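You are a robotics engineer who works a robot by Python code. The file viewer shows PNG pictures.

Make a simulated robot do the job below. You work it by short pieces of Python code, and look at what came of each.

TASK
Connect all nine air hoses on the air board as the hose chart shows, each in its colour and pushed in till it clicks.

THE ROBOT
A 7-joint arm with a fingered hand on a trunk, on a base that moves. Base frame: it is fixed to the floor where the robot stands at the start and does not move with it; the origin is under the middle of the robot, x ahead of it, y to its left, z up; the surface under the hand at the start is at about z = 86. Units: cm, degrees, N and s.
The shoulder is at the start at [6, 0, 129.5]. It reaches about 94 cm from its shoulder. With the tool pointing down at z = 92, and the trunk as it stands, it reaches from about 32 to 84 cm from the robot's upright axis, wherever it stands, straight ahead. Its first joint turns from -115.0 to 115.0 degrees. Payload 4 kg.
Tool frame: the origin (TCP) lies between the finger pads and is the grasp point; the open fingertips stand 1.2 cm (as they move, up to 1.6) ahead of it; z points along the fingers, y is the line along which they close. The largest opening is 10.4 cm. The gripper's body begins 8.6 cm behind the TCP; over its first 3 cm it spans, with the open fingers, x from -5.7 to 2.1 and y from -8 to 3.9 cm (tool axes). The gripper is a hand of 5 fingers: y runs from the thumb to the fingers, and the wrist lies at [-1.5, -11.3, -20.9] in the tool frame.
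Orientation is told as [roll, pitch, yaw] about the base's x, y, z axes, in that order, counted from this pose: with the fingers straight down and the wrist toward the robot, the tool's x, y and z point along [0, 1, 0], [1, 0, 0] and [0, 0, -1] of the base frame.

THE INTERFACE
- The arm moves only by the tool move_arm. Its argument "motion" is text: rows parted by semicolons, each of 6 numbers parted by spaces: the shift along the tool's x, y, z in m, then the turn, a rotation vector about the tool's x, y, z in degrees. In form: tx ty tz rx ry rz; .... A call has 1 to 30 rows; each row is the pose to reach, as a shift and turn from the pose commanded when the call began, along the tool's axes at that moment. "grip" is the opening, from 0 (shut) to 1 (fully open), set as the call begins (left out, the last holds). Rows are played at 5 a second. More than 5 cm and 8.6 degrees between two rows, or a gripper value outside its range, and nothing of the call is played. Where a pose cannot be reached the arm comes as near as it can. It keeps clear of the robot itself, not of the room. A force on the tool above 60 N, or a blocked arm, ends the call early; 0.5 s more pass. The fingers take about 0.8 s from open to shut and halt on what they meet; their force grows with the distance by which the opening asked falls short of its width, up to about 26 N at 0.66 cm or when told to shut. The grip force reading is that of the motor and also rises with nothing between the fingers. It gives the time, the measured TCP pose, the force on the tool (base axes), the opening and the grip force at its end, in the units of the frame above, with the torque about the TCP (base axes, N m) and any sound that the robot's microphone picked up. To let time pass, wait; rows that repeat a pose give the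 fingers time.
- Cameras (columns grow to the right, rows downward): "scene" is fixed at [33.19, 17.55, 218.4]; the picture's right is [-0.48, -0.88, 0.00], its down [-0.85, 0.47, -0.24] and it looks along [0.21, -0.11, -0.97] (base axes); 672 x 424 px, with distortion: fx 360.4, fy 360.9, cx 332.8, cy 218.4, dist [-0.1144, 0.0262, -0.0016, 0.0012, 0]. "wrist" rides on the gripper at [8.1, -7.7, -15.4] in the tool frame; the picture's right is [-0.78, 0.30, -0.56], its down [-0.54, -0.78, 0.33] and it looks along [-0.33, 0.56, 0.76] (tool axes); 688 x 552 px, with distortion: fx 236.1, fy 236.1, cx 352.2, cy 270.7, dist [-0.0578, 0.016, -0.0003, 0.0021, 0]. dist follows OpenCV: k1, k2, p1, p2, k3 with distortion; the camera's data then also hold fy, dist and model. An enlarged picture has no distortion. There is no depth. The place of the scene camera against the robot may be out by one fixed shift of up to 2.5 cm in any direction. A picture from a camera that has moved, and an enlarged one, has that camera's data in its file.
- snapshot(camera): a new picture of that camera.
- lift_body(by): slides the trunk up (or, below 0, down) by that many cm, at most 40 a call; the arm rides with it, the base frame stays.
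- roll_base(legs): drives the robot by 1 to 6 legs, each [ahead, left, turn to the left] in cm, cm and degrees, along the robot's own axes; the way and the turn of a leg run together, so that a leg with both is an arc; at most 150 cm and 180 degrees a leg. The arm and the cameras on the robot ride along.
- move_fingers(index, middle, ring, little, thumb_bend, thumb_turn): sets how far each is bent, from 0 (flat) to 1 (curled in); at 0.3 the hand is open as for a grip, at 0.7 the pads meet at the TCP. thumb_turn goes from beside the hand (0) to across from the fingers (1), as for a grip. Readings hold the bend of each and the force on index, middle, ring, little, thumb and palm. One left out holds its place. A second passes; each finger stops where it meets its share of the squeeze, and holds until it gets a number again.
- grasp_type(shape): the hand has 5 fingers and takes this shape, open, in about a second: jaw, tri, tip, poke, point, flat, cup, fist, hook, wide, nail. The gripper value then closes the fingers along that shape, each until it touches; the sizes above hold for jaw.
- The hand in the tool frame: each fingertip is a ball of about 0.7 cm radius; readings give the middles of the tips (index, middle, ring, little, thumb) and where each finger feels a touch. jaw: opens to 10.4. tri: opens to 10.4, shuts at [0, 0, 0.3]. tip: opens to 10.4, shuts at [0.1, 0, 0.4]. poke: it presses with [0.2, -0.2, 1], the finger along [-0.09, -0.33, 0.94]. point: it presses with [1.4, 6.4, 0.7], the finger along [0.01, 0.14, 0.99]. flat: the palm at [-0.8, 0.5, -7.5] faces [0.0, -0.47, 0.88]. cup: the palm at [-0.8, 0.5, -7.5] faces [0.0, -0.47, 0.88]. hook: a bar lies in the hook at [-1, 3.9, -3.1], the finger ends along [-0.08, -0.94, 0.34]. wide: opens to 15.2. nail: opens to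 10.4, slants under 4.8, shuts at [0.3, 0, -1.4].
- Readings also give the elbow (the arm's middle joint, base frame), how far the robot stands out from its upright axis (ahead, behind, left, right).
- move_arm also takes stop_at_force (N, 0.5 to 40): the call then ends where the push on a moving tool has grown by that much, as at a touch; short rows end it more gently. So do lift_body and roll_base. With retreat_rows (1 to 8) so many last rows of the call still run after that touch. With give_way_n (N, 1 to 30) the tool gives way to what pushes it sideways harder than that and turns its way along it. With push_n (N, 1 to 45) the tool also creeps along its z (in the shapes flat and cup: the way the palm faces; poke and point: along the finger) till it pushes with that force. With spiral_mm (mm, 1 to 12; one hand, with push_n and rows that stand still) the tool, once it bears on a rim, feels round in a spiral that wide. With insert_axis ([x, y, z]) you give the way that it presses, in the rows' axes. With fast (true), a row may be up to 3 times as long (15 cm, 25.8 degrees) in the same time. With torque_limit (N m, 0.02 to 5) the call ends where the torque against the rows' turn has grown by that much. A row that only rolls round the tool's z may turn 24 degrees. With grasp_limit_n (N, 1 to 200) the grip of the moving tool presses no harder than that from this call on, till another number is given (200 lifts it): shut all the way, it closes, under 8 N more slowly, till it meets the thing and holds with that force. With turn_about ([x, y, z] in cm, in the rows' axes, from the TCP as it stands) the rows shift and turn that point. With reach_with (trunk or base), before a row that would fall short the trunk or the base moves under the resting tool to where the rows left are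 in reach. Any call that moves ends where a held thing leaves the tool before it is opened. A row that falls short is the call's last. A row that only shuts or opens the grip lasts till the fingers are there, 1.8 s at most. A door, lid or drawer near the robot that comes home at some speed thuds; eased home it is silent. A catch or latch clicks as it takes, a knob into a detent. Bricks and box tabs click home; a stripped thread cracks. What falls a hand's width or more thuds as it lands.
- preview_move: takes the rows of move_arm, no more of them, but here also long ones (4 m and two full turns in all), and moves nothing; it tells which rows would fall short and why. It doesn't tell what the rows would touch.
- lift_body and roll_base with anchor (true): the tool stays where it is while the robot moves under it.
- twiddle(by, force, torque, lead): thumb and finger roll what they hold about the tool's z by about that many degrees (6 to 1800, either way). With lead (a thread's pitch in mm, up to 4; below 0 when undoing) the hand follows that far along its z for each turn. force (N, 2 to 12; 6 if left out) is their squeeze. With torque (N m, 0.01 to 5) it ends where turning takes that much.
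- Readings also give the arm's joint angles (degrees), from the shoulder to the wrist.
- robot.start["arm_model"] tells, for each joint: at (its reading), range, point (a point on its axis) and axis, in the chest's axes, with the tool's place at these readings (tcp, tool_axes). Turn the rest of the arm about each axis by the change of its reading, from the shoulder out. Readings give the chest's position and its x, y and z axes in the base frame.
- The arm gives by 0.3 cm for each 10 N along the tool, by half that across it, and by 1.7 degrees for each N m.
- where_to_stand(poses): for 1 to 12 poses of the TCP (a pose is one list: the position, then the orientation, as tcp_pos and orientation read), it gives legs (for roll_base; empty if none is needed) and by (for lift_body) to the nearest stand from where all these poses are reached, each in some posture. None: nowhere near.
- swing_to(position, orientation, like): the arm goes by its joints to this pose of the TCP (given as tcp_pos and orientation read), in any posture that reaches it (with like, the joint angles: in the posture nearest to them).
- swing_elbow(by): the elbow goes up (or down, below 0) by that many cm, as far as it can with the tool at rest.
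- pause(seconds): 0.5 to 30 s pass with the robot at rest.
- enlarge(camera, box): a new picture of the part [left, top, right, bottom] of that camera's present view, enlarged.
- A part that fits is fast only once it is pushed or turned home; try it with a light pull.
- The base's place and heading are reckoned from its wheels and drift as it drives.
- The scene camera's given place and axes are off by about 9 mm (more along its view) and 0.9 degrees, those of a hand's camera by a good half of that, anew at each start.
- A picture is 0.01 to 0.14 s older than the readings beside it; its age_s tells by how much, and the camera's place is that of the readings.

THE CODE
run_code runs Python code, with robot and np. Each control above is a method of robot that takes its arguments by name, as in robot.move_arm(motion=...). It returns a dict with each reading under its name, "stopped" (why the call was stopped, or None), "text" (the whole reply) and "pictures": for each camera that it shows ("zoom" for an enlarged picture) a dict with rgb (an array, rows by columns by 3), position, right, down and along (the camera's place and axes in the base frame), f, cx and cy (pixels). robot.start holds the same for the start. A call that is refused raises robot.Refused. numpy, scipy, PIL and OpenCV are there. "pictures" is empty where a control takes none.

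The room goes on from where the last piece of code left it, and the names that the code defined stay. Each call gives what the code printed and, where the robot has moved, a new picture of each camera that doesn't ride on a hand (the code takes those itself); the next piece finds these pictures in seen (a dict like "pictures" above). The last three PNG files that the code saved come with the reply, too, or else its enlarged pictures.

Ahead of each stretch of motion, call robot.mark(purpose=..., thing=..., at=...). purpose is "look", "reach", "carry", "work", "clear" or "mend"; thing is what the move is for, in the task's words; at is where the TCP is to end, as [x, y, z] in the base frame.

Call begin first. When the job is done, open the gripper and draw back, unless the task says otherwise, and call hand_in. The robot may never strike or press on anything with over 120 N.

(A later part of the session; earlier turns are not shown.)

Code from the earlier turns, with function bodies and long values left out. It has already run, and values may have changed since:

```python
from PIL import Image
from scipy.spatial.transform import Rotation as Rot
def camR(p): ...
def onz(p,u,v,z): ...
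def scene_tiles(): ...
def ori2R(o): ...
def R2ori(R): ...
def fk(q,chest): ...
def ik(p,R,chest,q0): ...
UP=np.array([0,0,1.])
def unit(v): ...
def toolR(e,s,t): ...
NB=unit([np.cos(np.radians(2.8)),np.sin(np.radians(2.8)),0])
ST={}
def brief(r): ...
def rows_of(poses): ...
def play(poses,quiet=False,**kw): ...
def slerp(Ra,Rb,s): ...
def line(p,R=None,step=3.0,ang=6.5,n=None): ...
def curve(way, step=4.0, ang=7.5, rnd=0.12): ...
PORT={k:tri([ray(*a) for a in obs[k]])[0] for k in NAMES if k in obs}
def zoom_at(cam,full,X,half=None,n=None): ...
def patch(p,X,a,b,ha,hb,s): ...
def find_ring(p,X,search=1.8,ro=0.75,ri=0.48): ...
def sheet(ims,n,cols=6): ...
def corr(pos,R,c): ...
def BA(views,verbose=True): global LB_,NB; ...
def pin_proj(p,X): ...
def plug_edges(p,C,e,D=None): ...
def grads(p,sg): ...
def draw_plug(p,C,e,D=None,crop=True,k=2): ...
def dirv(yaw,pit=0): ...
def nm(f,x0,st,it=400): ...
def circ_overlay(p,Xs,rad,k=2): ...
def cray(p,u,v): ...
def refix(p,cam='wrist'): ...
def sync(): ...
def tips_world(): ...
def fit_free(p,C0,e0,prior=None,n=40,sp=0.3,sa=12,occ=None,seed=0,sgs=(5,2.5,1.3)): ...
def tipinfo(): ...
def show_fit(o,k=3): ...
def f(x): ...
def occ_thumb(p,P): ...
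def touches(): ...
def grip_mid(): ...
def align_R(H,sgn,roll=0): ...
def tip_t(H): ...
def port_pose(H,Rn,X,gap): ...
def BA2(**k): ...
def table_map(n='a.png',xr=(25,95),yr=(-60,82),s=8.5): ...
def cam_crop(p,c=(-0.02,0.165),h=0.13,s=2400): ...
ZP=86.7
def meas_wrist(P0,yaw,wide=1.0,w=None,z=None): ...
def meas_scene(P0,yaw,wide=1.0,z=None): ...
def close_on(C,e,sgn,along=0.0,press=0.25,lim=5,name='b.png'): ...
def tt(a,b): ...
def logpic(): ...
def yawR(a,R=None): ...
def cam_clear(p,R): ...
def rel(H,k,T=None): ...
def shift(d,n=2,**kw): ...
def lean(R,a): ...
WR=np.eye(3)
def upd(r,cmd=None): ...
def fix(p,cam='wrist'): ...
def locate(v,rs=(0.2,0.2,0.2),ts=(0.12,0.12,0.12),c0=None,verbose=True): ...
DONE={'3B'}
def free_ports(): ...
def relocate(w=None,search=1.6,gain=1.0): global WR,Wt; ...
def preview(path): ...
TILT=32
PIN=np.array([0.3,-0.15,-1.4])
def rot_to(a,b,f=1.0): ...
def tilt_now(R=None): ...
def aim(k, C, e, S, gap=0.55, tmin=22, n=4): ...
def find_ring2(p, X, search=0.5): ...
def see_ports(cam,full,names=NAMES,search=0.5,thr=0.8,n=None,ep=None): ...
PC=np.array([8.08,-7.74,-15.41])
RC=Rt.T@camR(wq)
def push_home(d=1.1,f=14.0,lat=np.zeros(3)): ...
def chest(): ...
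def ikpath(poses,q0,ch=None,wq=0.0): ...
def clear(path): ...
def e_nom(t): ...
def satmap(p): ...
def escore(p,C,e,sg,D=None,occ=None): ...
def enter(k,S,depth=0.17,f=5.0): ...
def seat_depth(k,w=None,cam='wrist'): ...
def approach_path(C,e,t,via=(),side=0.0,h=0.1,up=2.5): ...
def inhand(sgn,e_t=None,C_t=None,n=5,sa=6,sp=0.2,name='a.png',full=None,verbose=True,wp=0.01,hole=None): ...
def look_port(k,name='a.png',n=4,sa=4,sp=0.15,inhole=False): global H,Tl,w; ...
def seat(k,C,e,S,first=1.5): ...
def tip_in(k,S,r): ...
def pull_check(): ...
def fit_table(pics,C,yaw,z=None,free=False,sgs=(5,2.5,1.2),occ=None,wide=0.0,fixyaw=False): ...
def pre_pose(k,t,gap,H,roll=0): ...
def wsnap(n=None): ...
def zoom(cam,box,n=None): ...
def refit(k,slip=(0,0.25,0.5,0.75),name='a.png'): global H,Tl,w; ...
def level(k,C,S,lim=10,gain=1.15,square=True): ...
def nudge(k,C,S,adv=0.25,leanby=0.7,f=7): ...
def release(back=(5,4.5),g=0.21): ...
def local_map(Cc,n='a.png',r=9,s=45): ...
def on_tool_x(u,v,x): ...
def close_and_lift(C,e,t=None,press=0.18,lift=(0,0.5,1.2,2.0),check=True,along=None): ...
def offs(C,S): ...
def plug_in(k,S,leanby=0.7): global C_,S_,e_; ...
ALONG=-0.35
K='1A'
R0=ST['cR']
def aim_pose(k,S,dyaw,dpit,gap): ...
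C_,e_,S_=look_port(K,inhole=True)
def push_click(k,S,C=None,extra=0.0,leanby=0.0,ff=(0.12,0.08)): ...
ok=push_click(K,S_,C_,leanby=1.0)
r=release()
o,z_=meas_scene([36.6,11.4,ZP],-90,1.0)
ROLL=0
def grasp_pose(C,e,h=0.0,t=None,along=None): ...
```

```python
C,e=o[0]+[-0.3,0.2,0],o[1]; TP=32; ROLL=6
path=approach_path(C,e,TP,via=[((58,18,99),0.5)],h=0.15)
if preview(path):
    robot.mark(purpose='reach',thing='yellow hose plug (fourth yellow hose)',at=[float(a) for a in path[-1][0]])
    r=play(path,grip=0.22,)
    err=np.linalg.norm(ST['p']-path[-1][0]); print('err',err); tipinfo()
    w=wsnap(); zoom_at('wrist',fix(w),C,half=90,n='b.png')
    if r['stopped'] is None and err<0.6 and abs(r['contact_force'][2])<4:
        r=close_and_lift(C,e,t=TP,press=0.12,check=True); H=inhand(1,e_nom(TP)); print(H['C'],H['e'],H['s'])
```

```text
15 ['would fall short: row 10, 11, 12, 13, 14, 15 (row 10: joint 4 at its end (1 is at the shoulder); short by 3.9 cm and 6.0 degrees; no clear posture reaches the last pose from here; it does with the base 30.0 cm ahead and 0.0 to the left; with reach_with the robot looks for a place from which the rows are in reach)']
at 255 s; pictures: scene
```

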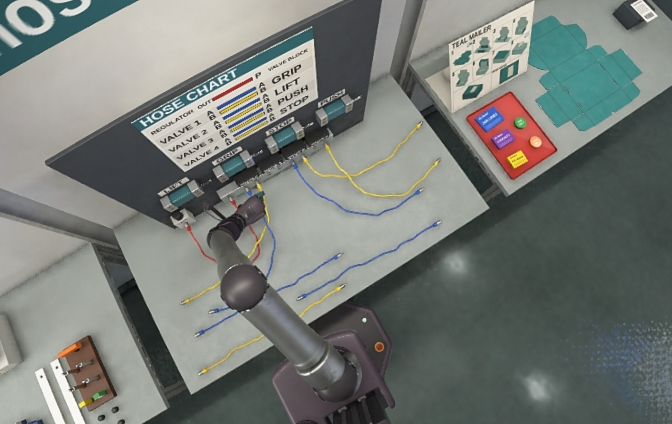

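```python
for (p,R),(q,er) in zip(path,ikpath(path,ST['r']['joint angles'])): print(p,R2ori(R),np.round(q),round(er,2))
print(C,e,ST['r']['chest position'],ST['r']['robot x, y, heading'])
```

```text
[76.17 24.24 97.51] [ 26.12  -9.03 -81.7 ] [ 21.  78.  44.  38. 164. -83.  87.] 0.0
[73.31 23.26 97.75] [ 24.41 -10.11 -75.12] [ 23.  75.  44.  45. 162. -83.  83.] 0.0
[70.25 22.21 98.  ] [ 22.44 -11.05 -68.03] [ 25.  72.  43.  52. 160. -84.  79.] 0.0
[67.03 21.1  98.26] [ 20.25 -11.77 -60.49] [ 27.  69.  43.  60. 158. -85.  76.] 0.0
[63.8  19.99 98.53] [ 17.98 -12.2  -52.92] [ 29.  66.  43.  67. 155. -85.  72.] 0.0
[60.58 18.89 98.77] [ 15.67 -12.34 -45.34] [ 31.  63.  43.  74. 153. -85.  69.] 0.0
[57.23 17.85 98.51] [ 13.43 -12.18 -37.96] [ 32.  60.  43.  82. 149. -84.  66.] 0.0
[53.84 17.   97.33] [ 11.45 -11.8  -31.37] [ 33.  59.  42.  90. 146. -81.  64.] 0.0
[50.23 16.14 95.89] [  9.46 -11.18 -24.55] [ 34.  58.  41.  97. 142. -78.  62.] 0.0
[46.62 15.27 94.44] [  7.56 -10.32 -17.77] [ 34.  57.  39. 105. 137. -74.  62.] 0.0
[43.01 14.41 92.99] [  5.79  -9.26 -11.04] [ 34.  57.  37. 112. 131. -71.  63.] 0.0
[39.42 13.54 91.53] [ 4.16 -8.   -4.39] [ 33.  57.  35. 119. 124. -67.  65.] 0.0
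[36.79 12.64 89.68] [ 2.86 -6.75  1.38] [ 31.  60.  31. 123. 117. -64.  68.] 0.0
[36.2  11.87 86.82] [ 2.19 -5.99  4.64] [ 29.  65.  27. 122. 111. -63.  70.] 0.0
[36.19 11.76 85.75] [ 2.11 -5.89  5.04] [ 28.  67.  26. 121. 110. -62.  71.] 0.0
[36.19 11.9  86.7 ] [ 0.05 -1.    0.  ] [10.17, 25.2, 121.86] [9.78, 25.35, -0.2]
at 255 s; pictures: none, as the robot has not moved
```

```python
print(R0); print(ST['R']); print(ST['cR']); print(ST['r']['orientation']); print(toolR(e,1,32))
```

```text
[[-0.03 -1.   -0.02]
 [-0.83  0.04 -0.56]
 [ 0.56 -0.   -0.83]]
[[-0.99 -0.07 -0.12]
 [-0.05  0.99 -0.14]
 [ 0.13 -0.14 -0.98]]
[[-0.99 -0.07 -0.12]
 [-0.05  0.99 -0.14]
 [ 0.13 -0.14 -0.98]]
[26.7, -8.6, -84.0]
[[ 0.04 -1.    0.03]
 [-0.85 -0.05 -0.53]
 [ 0.53  0.   -0.85]]
at 255 s; pictures: none, as the robot has not moved
```

```python
R0=np.array([[0,1,0],[1,0,0],[0,0,-1.]]).T
upd(ST['r']); print(ST['R'])
a,b,_=fk(ST['r']['joint angles'],np.array(ST['r']['chest position'])); print(a,ST['p']); print(b)
w=wsnap(); print(ST['R'], np.degrees(Rot.from_matrix((ST['R']@RC).T@(WR@camR(w))).magnitude()))
```

```text
[[ 0.88  0.1   0.46]
 [ 0.16 -0.98 -0.09]
 [ 0.44  0.15 -0.88]]
[77.34 24.67 97.39] [77.19 24.59 97.43]
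[[ 0.88  0.11  0.46]
 [ 0.16 -0.98 -0.08]
 [ 0.45  0.15 -0.88]]
[[ 0.88  0.11  0.46]
 [ 0.16 -0.98 -0.09]
 [ 0.44  0.15 -0.88]] 1.437212269177473e-14
at 255 s; pictures: none, as the robot has not moved
```

```python
path=approach_path(C,e,TP,via=[((58,18,99),0.5)],h=0.15); print(R2ori(path[-1][1]))
if preview(path):
    robot.mark(purpose='reach',thing='yellow hose plug (fourth yellow hose)',at=[float(a) for a in path[-1][0]])
    r=play(path,grip=0.22,)
    err=np.linalg.norm(ST['p']-path[-1][0]); print('err',err); tipinfo()
    w=wsnap(); zoom_at('wrist',fix(w),C,half=90,n='b.png')
    if r['stopped'] is None and err<0.6 and abs(r['contact_force'][2])<4:
        r=close_and_lift(C,e,t=TP,press=0.12,check=True); H=inhand(1,e_nom(TP)); print(H['C'],H['e'],H['s'])
```

```text
[  32.      6.   -177.01]
16 ['every row is in reach']
t 259.5 p [36.26, 11.94, 85.72] o [31.6, 5.7, -176.9] F [-0.6, 0.2, 0.7] w 2.2 gf 0.1 ff [0.1, 0.0, 0.1, 0.0, 0.0, 0.0] q [-3.2, 61.5, -4.0, 121.1, 141.1, -38.2, 48.8] stop None ["joints allow a turn about the tool's z of: [110.0, -110.0]"]
err 0.2634163150315459
  tips tool [0.17, 1.82, -1.27] [0.26, -1.97, -1.47] world [34.08 12.39 86.7 ] [37.82 12.62 87.3 ] gap 3.8 bend [0.72, 0.93, 0.95, 0.97, 0.5, 1.0]
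  seen [36.33 11.75 86.7 ] -87.0 0.51 expected [36.19 11.9  86.7 ] -87.0
t 261.3 p [36.49, 11.61, 85.55] o [32.1, 6.1, -177.0] F [-1.5, 0.5, 5.1] w 0.76 gf 6.0 ff [10.5, 0.0, 0.0, 0.1, 6.4, 0.0] q [-3.3, 62.0, -4.5, 120.7, 140.7, -37.9, 49.3] stop None ['mean force: [-1.6, 1.51, 5.12]', 'touch: [[0.2, 0.82, -0.96], -, -, -, [0.25, -0.77, -1.36]]', "joints allow a turn about the tool's z of: [110.0, -110.0]"]
  tips tool [0.37, 1.01, -1.32] [0.33, -1.4, -1.51] world [35.1  11.97 86.75] [37.47 12.23 87.15] gap 2.42 bend [0.75, 0.99, 1.0, 1.0, 0.5, 1.0]
t 262.6 p [36.5, 11.46, 87.17] o [31.9, 6.3, -177.0] F [0.2, 0.1, -0.3] w 0.62 gf 12.1 ff [12.1, 0.0, 0.0, 0.0, 12.0, 0.1] q [-2.8, 58.4, -4.1, 122.6, 140.9, -39.3, 48.4] stop None ['touch: [[0.51, 0.6, -0.94], -, -, -, [0.61, -0.95, -1.05]]', "joints allow a turn about the tool's z of: [110.0, -110.0]"]
  tips tool [0.55, 1.03, -1.23] [0.33, -1.4, -1.51] world [35.09 11.61 88.38] [37.48 12.07 88.77] gap 2.46 bend [0.75, 1.0, 1.0, 1.0, 0.5, 1.0]
  C [36.37 11.49 88.66] yaw -83.0 pitch 3.5 score 0.438 tool [ 0.79 -0.27 -0.97] [ 0.87 -0.08  0.48]
[ 0.79 -0.27 -0.97] [ 0.87 -0.08  0.48] 0.43780522115429965
at 263 s; pictures: scene, b.png, c.png, a.png
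```

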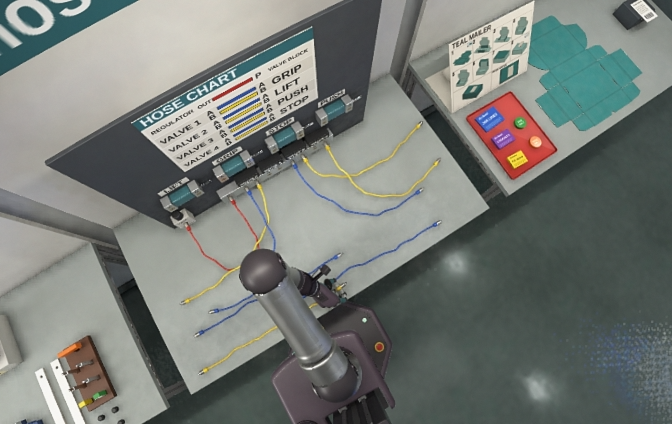

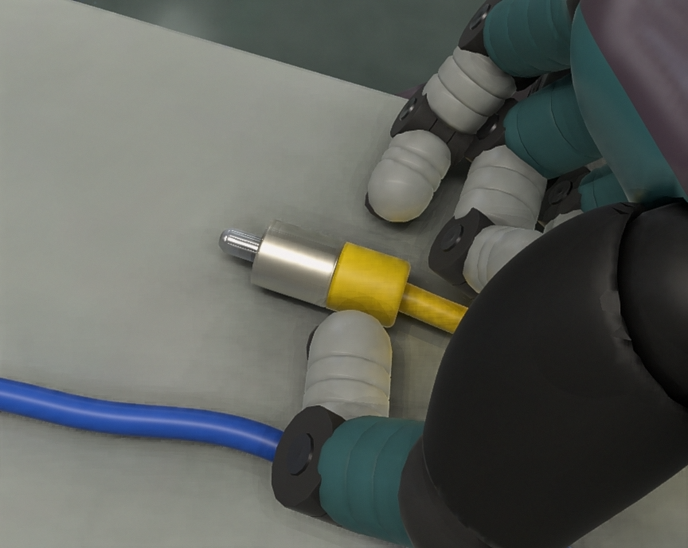

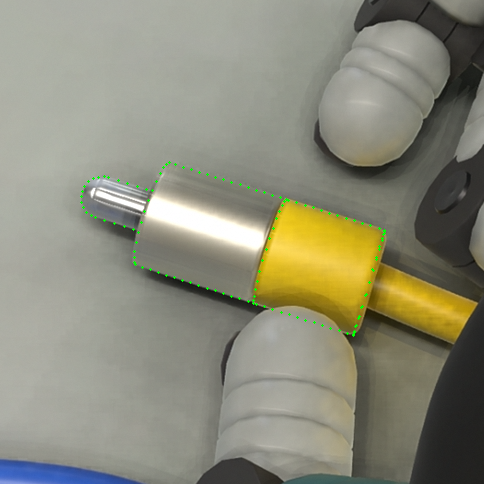

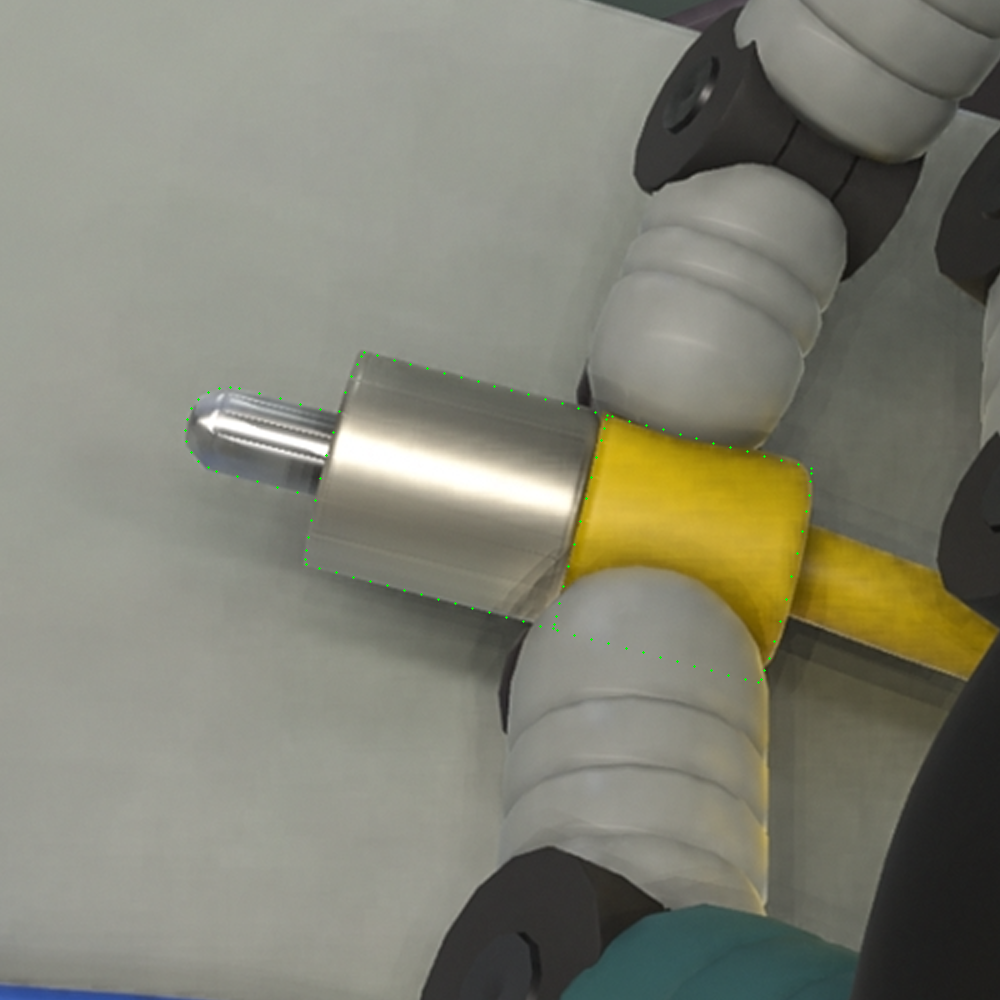

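```python
K='2B'; ROLL=0
pp,Rn=pre_pose(K,25,1.5,H,roll=-30); sync(); Ra=ST['cR']
path=curve([(np.array([39,15,96.]),slerp(Ra,Rn,0.2)),(np.array([52,18,101.]),slerp(Ra,Rn,0.6)),(np.array([68,13,97.]),slerp(Ra,Rn,0.92)),(pp-NB*3.5+UP*0.6,Rn),(pp,Rn)],step=3.4,ang=6.5)
print(pp,R2ori(Rn)); 
pf=pp+NB*2.2; print('cam at seat',pf+Rn@PC,'wrist',pf+Rn@[-1.5,-11.3,-20.9],'thumb mcp',pf+Rn@[0.3,-6.0,-5]); clear([(pf,Rn)])
preview(path); clear(path)
```

```text
[80.42  9.64 93.34] [ 27.55 -29.9  -92.25]
cam at seat [ 83.29  25.18 104.63] wrist [ 72.36  28.85 103.17] thumb mcp [80.87 17.31 94.31]
  clearance to face plane: camera -1.2 wrist 5.2 hand 1.3
20 ['every row is in reach']
  clearance to face plane: camera 1.0 wrist 7.4 hand 3.5
at 263 s; pictures: scene
```

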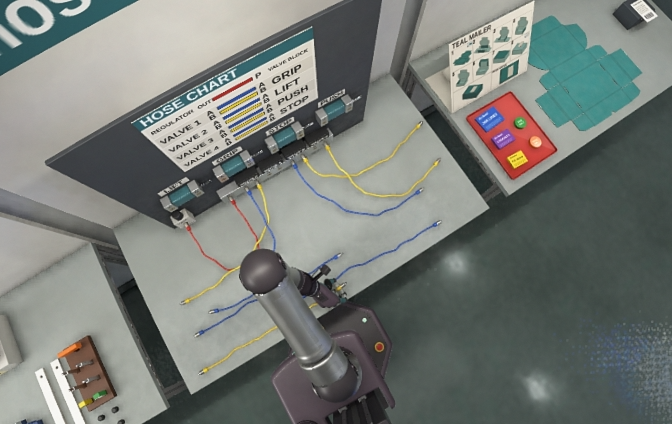

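```python
pp,Rn=pre_pose(K,25,1.5,H,roll=-32); sync(); Ra=ST['cR']
path=curve([(np.array([39,15,96.]),slerp(Ra,Rn,0.2)),(np.array([52,18,101.]),slerp(Ra,Rn,0.6)),(np.array([68,12,97.]),slerp(Ra,Rn,0.92)),(pp-NB*3.5+UP*0.6,Rn),(pp,Rn)],step=3.4,ang=6.5)
if preview(path):
    robot.mark(purpose='carry',thing='yellow hose plug to valve 2 port B',at=[float(a) for a in pp])
    r=play(path,stop_at_force=None) if False else play(path); C_,e_,S_=look_port(K,sa=8,n=5)
    Image.fromarray(w['rgb']).save('b.png')
```

```text
20 ['every row is in reach']
t 267.2 p [80.54, 9.41, 93.31] o [27.5, -31.9, -92.3] F [-0.6, 0.6, -1.5] w 0.58 gf 11.9 ff [11.5, 0.0, 0.0, 0.0, 10.8, 0.1] q [-9.3, 75.9, -8.7, 68.5, 94.2, -62.3, -13.5] stop None ['touch: [[0.54, 0.44, -0.93], -, -, -, [0.41, -0.91, -1.13]]', "joints allow a turn about the tool's z of: [240.0, -360.0]"]
  locate ['2B', '2A', 'SA'] [ 0.04 -0.03 -0.01  0.08 -0.01  0.07] res 0.13
  inhand [ 0.85 -0.3  -0.98] [0.94 0.01 0.35] 0.481
  S rel port (in,left,up) [-1.44 -0.15  0.45] C [-3.74 -0.07  0.21] yaw -1.8 pitch 6.0
at 267 s; pictures: scene, a.png, b.png
```

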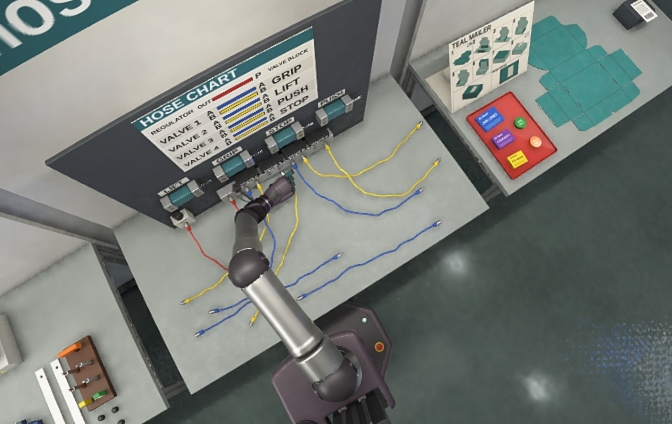

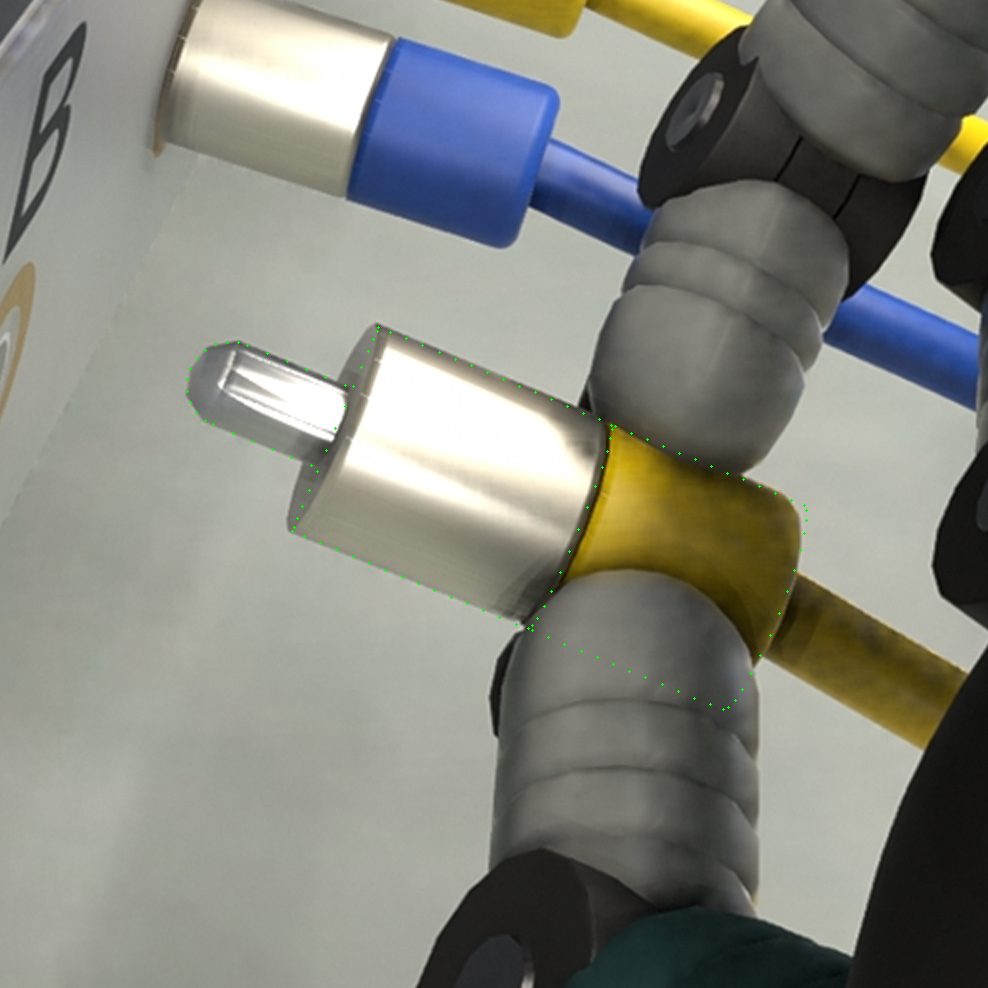

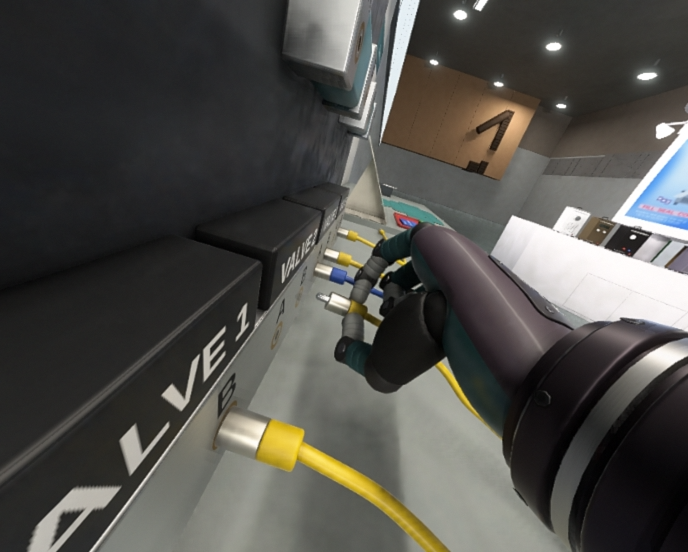

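```python
p,R,Q=aim_pose(K,S_,2,5.5,-0.72); print('cam',p+R@PC,tilt_now(R)); clear([(p,R)])
p,R,Q=aim_pose(K,S_,2,5.5,0.65); sync()
robot.mark(purpose='work',thing='push yellow plug into valve 2 port B',at=[float(a) for a in p+NB*1.4])
r=play(line(p,R,n=3)); C_,e_,S_=look_port(K)
```

```text
cam [ 83.65  25.53 103.68] 21.06115189329615
  clearance to face plane: camera -1.7 wrist 5.1 hand 1.6
t 268.4 p [81.35, 9.55, 93.11] o [21.2, -32.1, -87.0] F [0.4, 0.6, -0.3] w 0.59 gf 11.1 ff [11.3, 0.0, 0.0, 0.0, 10.6, 0.0] q [-8.3, 75.8, -7.6, 66.6, 94.8, -61.2, -21.4] stop None ['touch: [[0.64, 0.36, -1.09], -, -, -, [0.42, -0.91, -1.22]]', "joints allow a turn about the tool's z of: [250.0, -120.0]"]
  locate ['2B', '2A', 'SA'] [ 0.05 -0.01 -0.    0.07 -0.05  0.08] res 0.15
  inhand [ 0.87 -0.32 -1.04] [0.93 0.02 0.36] 0.431
  S rel port (in,left,up) [-0.61  0.09  0.09] C [-2.93  0.12  0.07] yaw -0.8 pitch 0.5
at 268 s; pictures: scene, a.png
```

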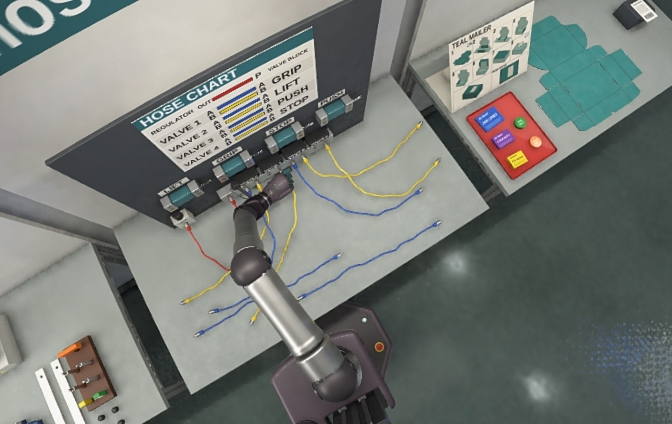

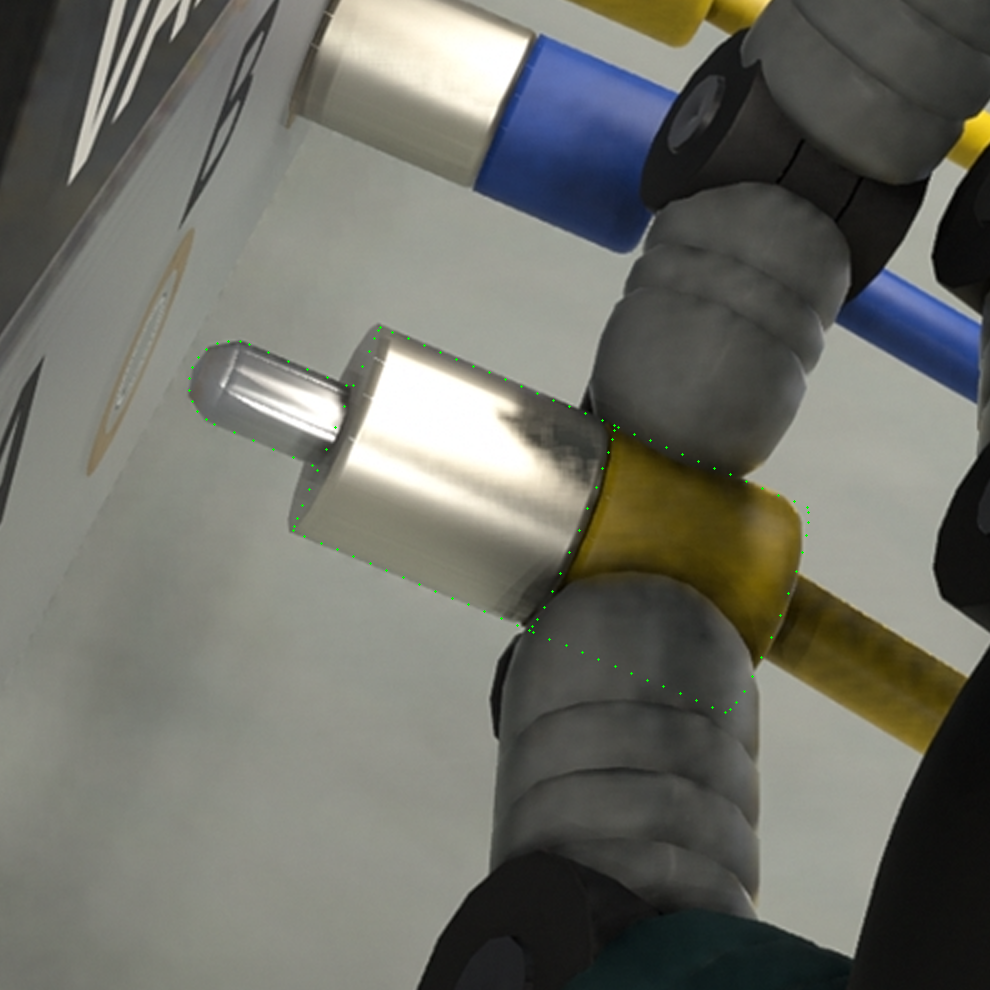

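```python
def tip_in(k,S,r):
    d=S-PORT[k]; F=np.array(r['contact_force']); Fl=np.linalg.norm(F-NB*(F@NB))
    ok=d@NB>-0.13 and np.linalg.norm(d-NB*(d@NB))<0.13 and H['s']>0.3 and Fl<3.5; print('  tip in:',ok); return ok
r=enter(K,S_); C_,e_,S_=look_port(K,inhole=True)
if tip_in(K,S_,r) and offs(C_,S_)<0.36:
    ok=push_click(K,S_,C_,leanby=0.7,ff=(0.08,0.08)); print('snap',ok)
```

```text
t 270.1 p [82.12, 9.48, 92.86] o [21.2, -32.1, -87.0] F [-2.9, -0.1, -1.3] w 0.56 gf 25.9 ff [17.9, 0.0, 0.0, 0.0, 18.6, 0.0] q [-7.8, 77.0, -7.3, 64.1, 95.2, -61.4, -22.9] stop None ['touch: [[0.25, 0.42, -0.93], -, -, -, [0.27, -0.84, -1.11]]', "joints allow a turn about the tool's z of: [250.0, -120.0]"]
  inhand [ 0.85 -0.31 -1.06] [0.95 0.05 0.32] 0.436
  S rel port (in,left,up) [ 0.07 -0.   -0.  ] C [-2.24  0.04 -0.15] yaw -0.9 pitch 3.7
  tip in: True
t 272.5 p [83.01, 9.6, 93.06] o [21.7, -32.4, -87.1] F [-14.3, 1.1, -0.5] w 0.56 gf 26.2 ff [23.0, 0.1, 0.0, 0.0, 25.4, 0.0] q [-7.5, 78.2, -7.1, 61.2, 95.3, -61.7, -24.3] stop None ['touch: [[0.18, 0.37, -0.96], -, -, -, [0.09, -0.73, -1.11]]', "joints allow a turn about the tool's z of: [80.0, -120.0]", 'heard: snap']
  clearance to face plane: camera -1.8 wrist 4.9 hand 1.3
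t 273.9 p [82.84, 9.66, 93.2] o [21.8, -32.5, -86.9] F [1.0, 0.6, -1.6] w 0.47 gf 19.3 ff [17.5, 0.0, 0.1, 0.0, 19.5, 0.0] q [-7.8, 77.3, -7.2, 63.1, 94.7, -61.5, -23.0] stop None ['touch: [[0.43, 0.44, -0.88], -, -, -, [0.23, -0.91, -1.16]]', "joints allow a turn about the tool's z of: [250.0, -120.0]"]
  2B wrist gap 0.05 side 0.14 score 0.37
snap True
at 274 s; pictures: scene, a.png, b.png, c.png
```

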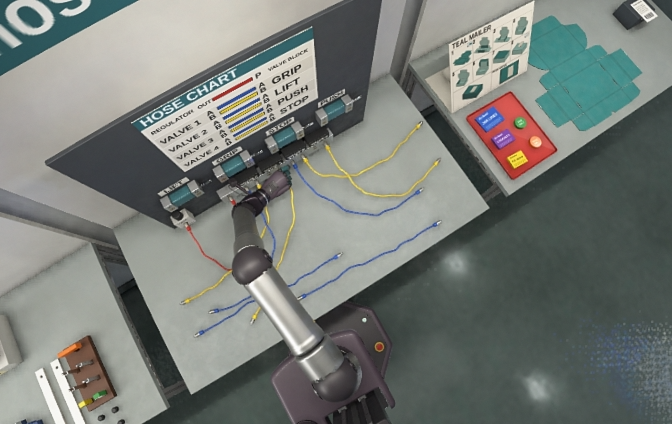

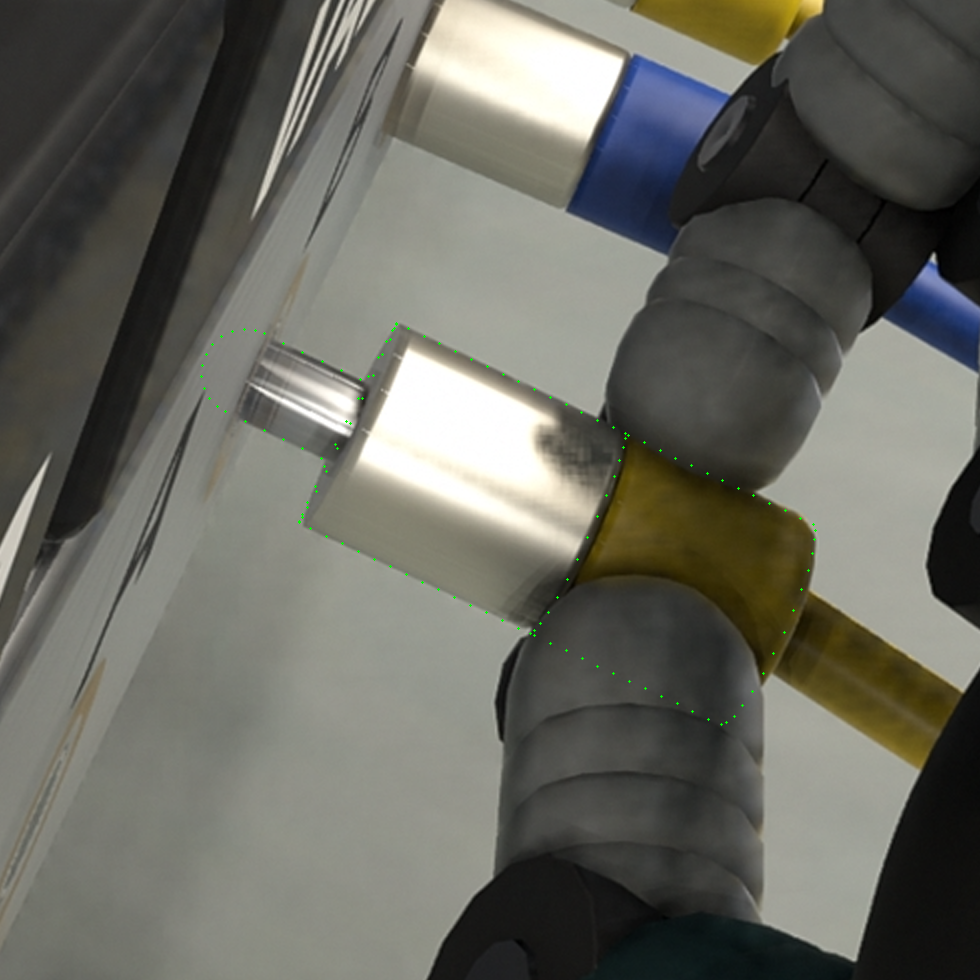

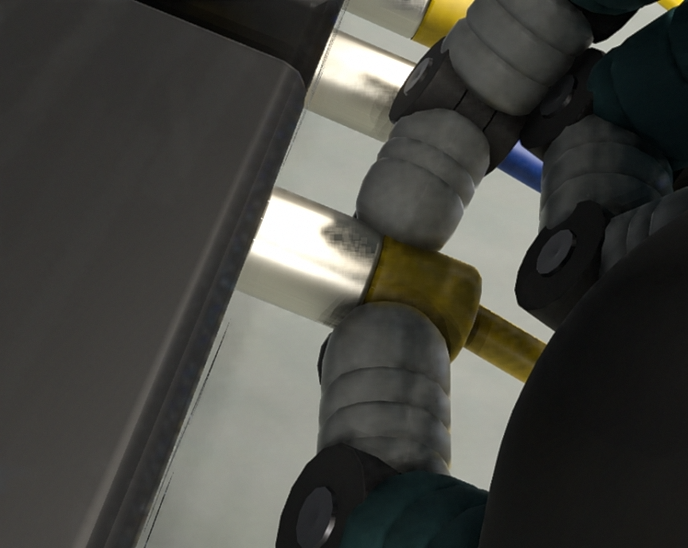

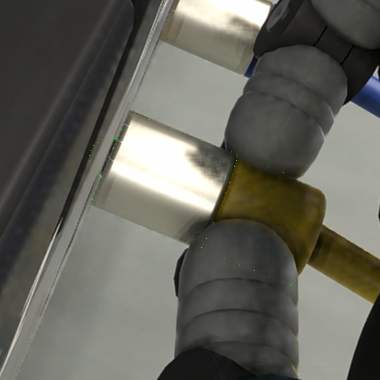

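```python
DONE.add(K)
Rc_=RC; Kc=np.array([PC+Rc_@[a,b,c] for a in(-1.3,1.3) for b in(-1.3,1.3) for c in(0.1,-2.6)]); print('cam top',(ST['p']+Kc@ST['R'].T)[:,2].max())
def release(back=(5,4.5),g=0.21,prof=((0.03,0.1),(0.16,0.33),(0.45,0.65),(0.78,0.9),(1,1))):
    p0=ST['cp'].copy(); R=ST['cR']; up=-R[:,2]; up=unit(up-NB*(up@NB)); p1=p0+np.clip(np.array(ST['r']['contact_force'])*0.03,-0.25,0.25)
    ps=[(p1,R)]*2+[(p1-NB*a*back[0]+up*b*back[1],R) for a,b in prof]
    return play(ps,grip=g)
robot.mark(purpose='clear',thing='yellow plug in valve 2 port B',at=[float(a) for a in ST['p']-NB*6+UP*4])
r=release(back=(6,4.5),prof=((0.06,0.05),(0.22,0.17),(0.48,0.42),(0.78,0.8),(1,1))); scf=table_map()
o,z_=meas_scene([47,7.3,ZP],-90,1.0); print(o); Image.fromarray(draw_plug(z_,*o[:2],k=1)).save('c.png')
```

```text
cam top 106.27261119548601
t 276.4 p [76.62, 11.74, 96.92] o [21.9, -32.6, -87.4] F [-0.4, -0.1, -0.4] w 2.28 gf 0.0 ff [0.0, 0.0, 0.0, 0.0, 0.0, 0.0] q [-12.6, 66.1, -8.6, 81.8, 93.9, -62.2, -15.0] stop None ["joints allow a turn about the tool's z of: [250.0, -130.0]"]
(array([46.9 ,  7.07, 86.7 ]), array([-0.03, -1.  ,  0.  ]), np.float64(-91.51279824864525), np.float64(0.520600949453198))
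at 276 s; pictures: scene, a.png, c.png
```

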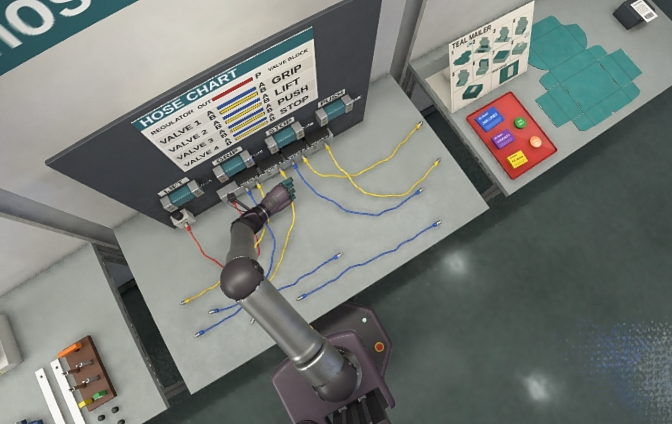

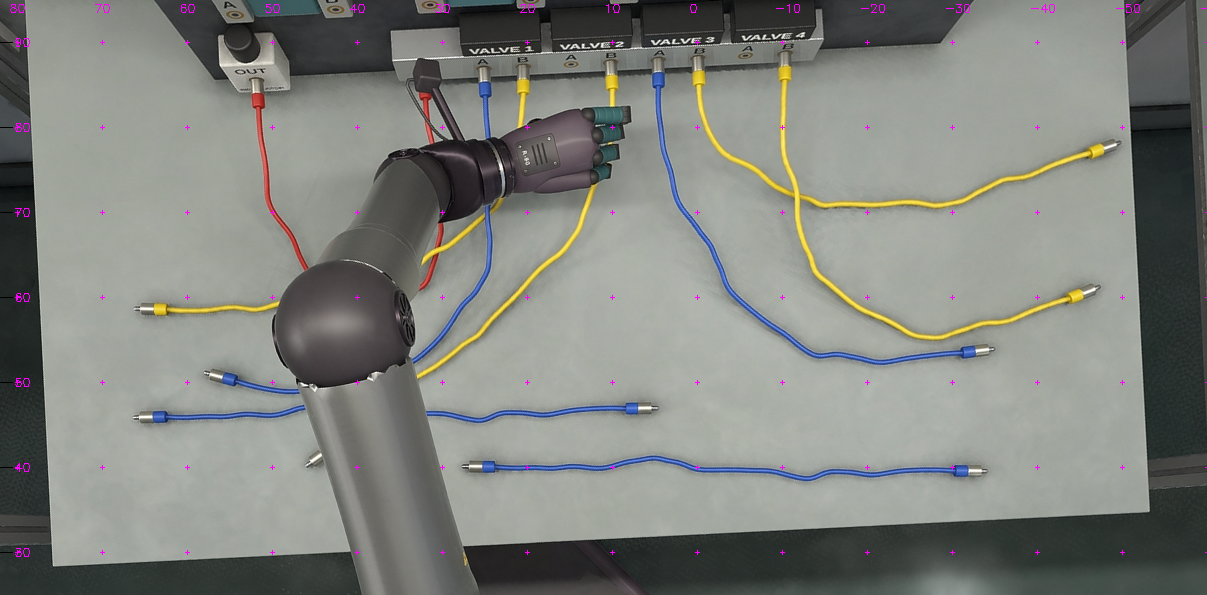

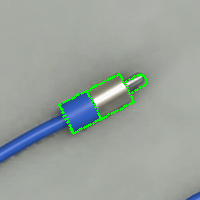

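```python
C,e=o[0]+[-0.22,0.12,0],o[1]; TP=34; ROLL=0
path=approach_path(C,e,TP,via=[((62,10,98),0.5)],h=0.12)
if preview(path):
    robot.mark(purpose='reach',thing='blue hose plug (third blue hose)',at=[float(a) for a in path[-1][0]])
    r=play(path,grip=0.22)
    err=np.linalg.norm(ST['p']-path[-1][0]); print('err',err)
    if r['stopped'] is None and err<0.6 and abs(r['contact_force'][2])<4:
        r=close_and_lift(C,e,t=TP,check=True); H=inhand(1,e_nom(TP)); print(H['C'],H['e'],H['s'])
```

```text
16 ['every row is in reach']
t 280.1 p [46.89, 6.9, 85.86] o [33.7, 0.1, 178.8] F [0.2, -1.0, 0.0] w 2.34 gf 0.0 ff [0.1, 0.0, 0.1, 0.0, 0.0, 0.0] q [7.9, 66.8, 0.6, 95.7, 144.4, -62.0, 35.1] stop None ["joints allow a turn about the tool's z of: [150.0, -360.0]"]
err 0.19866213259279325
  seen [46.65  7.22 86.7 ] -89.6 0.51 expected [46.68  7.19 86.7 ] -91.5
t 282.0 p [46.75, 7.05, 85.49] o [34.1, -0.2, 178.3] F [-1.2, 1.0, 3.0] w 0.8 gf 5.6 ff [6.9, 0.0, 0.1, 0.1, 6.7, 0.0] q [7.8, 67.7, 0.5, 94.9, 144.7, -62.5, 35.5] stop None ['mean force: [-0.09, 0.43, 3.56]', 'touch: [[0.33, 0.6, -1.28], -, -, -, [0.3, -0.78, -1.46]]', "joints allow a turn about the tool's z of: [150.0, -360.0]"]
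  tips tool [0.43, 1.01, -1.41] [0.26, -1.36, -1.49] world [45.53  7.54 86.9 ] [47.9   7.65 86.86] gap 2.38 bend [0.74, 0.98, 1.0, 1.0, 0.5, 1.0]
t 283.3 p [46.79, 6.92, 87.35] o [34.1, -0.2, 178.3] F [-0.6, 0.3, -0.6] w 0.59 gf 11.7 ff [11.1, 0.1, 0.0, 0.0, 11.3, 0.0] q [8.0, 64.8, 0.8, 96.5, 144.7, -63.6, 34.9] stop None ['touch: [[0.31, 0.49, -1.15], -, -, -, [0.32, -0.78, -1.3]]', "joints allow a turn about the tool's z of: [150.0, -360.0]"]
  tips tool [0.29, 0.89, -1.33] [0.13, -1.39, -1.48] world [45.69  7.48 88.62] [47.98  7.63 88.64] gap 2.29 bend [0.74, 1.0, 1.0, 1.0, 0.5, 1.0]
  C [46.75  7.2  88.55] yaw -90.6 pitch 0.0 score 0.395 tool [ 0.56 -0.23 -1.11] [ 0.83 -0.02  0.56]
[ 0.56 -0.23 -1.11] [ 0.83 -0.02  0.56] 0.3953611647291357
at 283 s; pictures: scene, c.png, a.png
```

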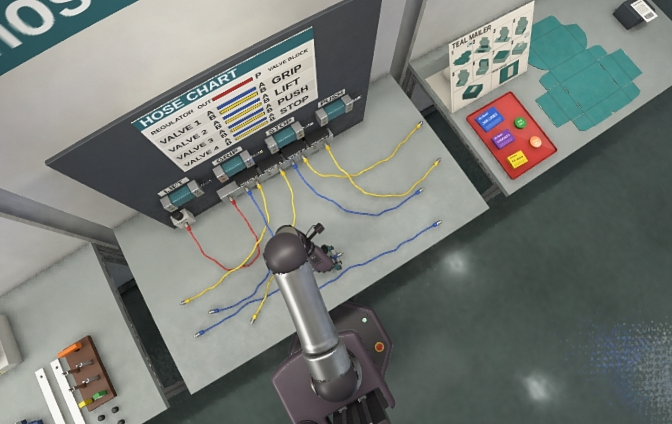

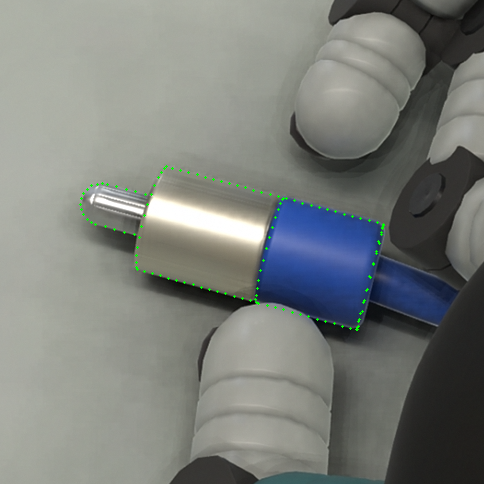

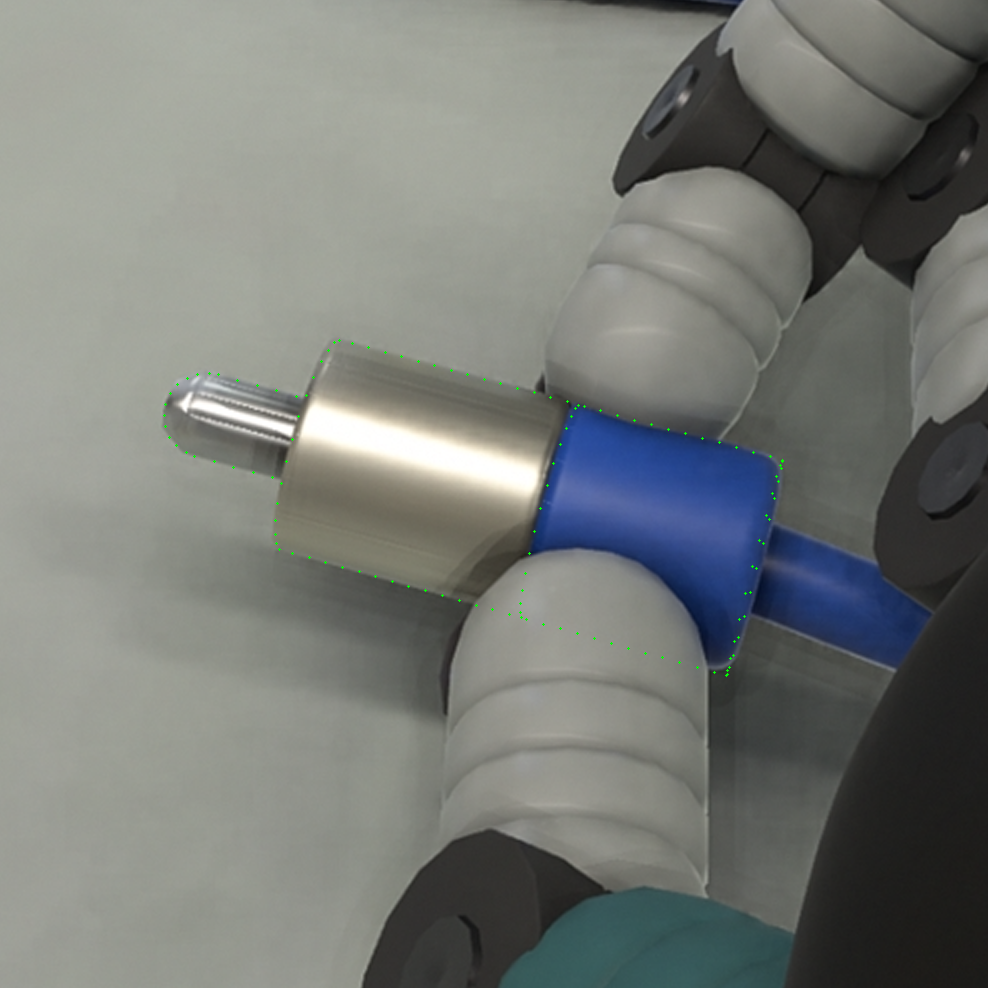

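```python
K='2A'
pp,Rn=pre_pose(K,29,1.6,H,roll=-7); Rn=Rot.from_rotvec(UP*np.radians(2)).as_matrix()@Rn; pp=pp-UP*0.2; sync(); Ra=ST['cR']
path=curve([(np.array([51,9,91.]),slerp(Ra,Rn,0.3)),(np.array([64,14,94.5]),slerp(Ra,Rn,0.88)),(pp-NB*4+UP*1.0,Rn),(pp,Rn)],step=3.2,ang=6.5)
print(pp,R2ori(Rn))
if preview(path) and clear(path)>0.5:
    robot.mark(purpose='carry',thing='blue hose plug to valve 2 port A',at=[float(a) for a in pp])
    r=play(path); C_,e_,S_=look_port(K,sa=8,n=5)
    Image.fromarray(w['rgb']).save('b.png')
```

```text
[80.46 14.43 92.92] [ 29.14  -7.   -86.25]
20 ['every row is in reach']
  clearance to face plane: camera 2.8 wrist 9.6 hand 3.5
t 287.9 p [80.82, 14.38, 93.02] o [29.0, -7.0, -86.1] F [-0.9, 0.1, 0.4] w 0.58 gf 11.4 ff [14.1, 0.1, 0.0, 0.1, 14.2, 0.1] q [-3.1, 64.3, -1.5, 79.2, 94.4, -41.2, -11.2] stop None ['touch: [[0.32, 0.55, -1.26], -, -, -, [0.3, -0.74, -1.34]]', "joints allow a turn about the tool's z of: [260.0, -360.0]"]
  locate ['2A', '4A'] [-0.02 -0.01  0.09  0.09 -0.06  0.06] res 0.10
  inhand [ 0.61 -0.23 -1.11] [0.87 0.   0.5 ] 0.421
  S rel port (in,left,up) [-1.4   0.03  0.15] C [-3.72 -0.    0.18] yaw 0.9 pitch -0.7
at 288 s; pictures: scene, a.png, b.png
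```

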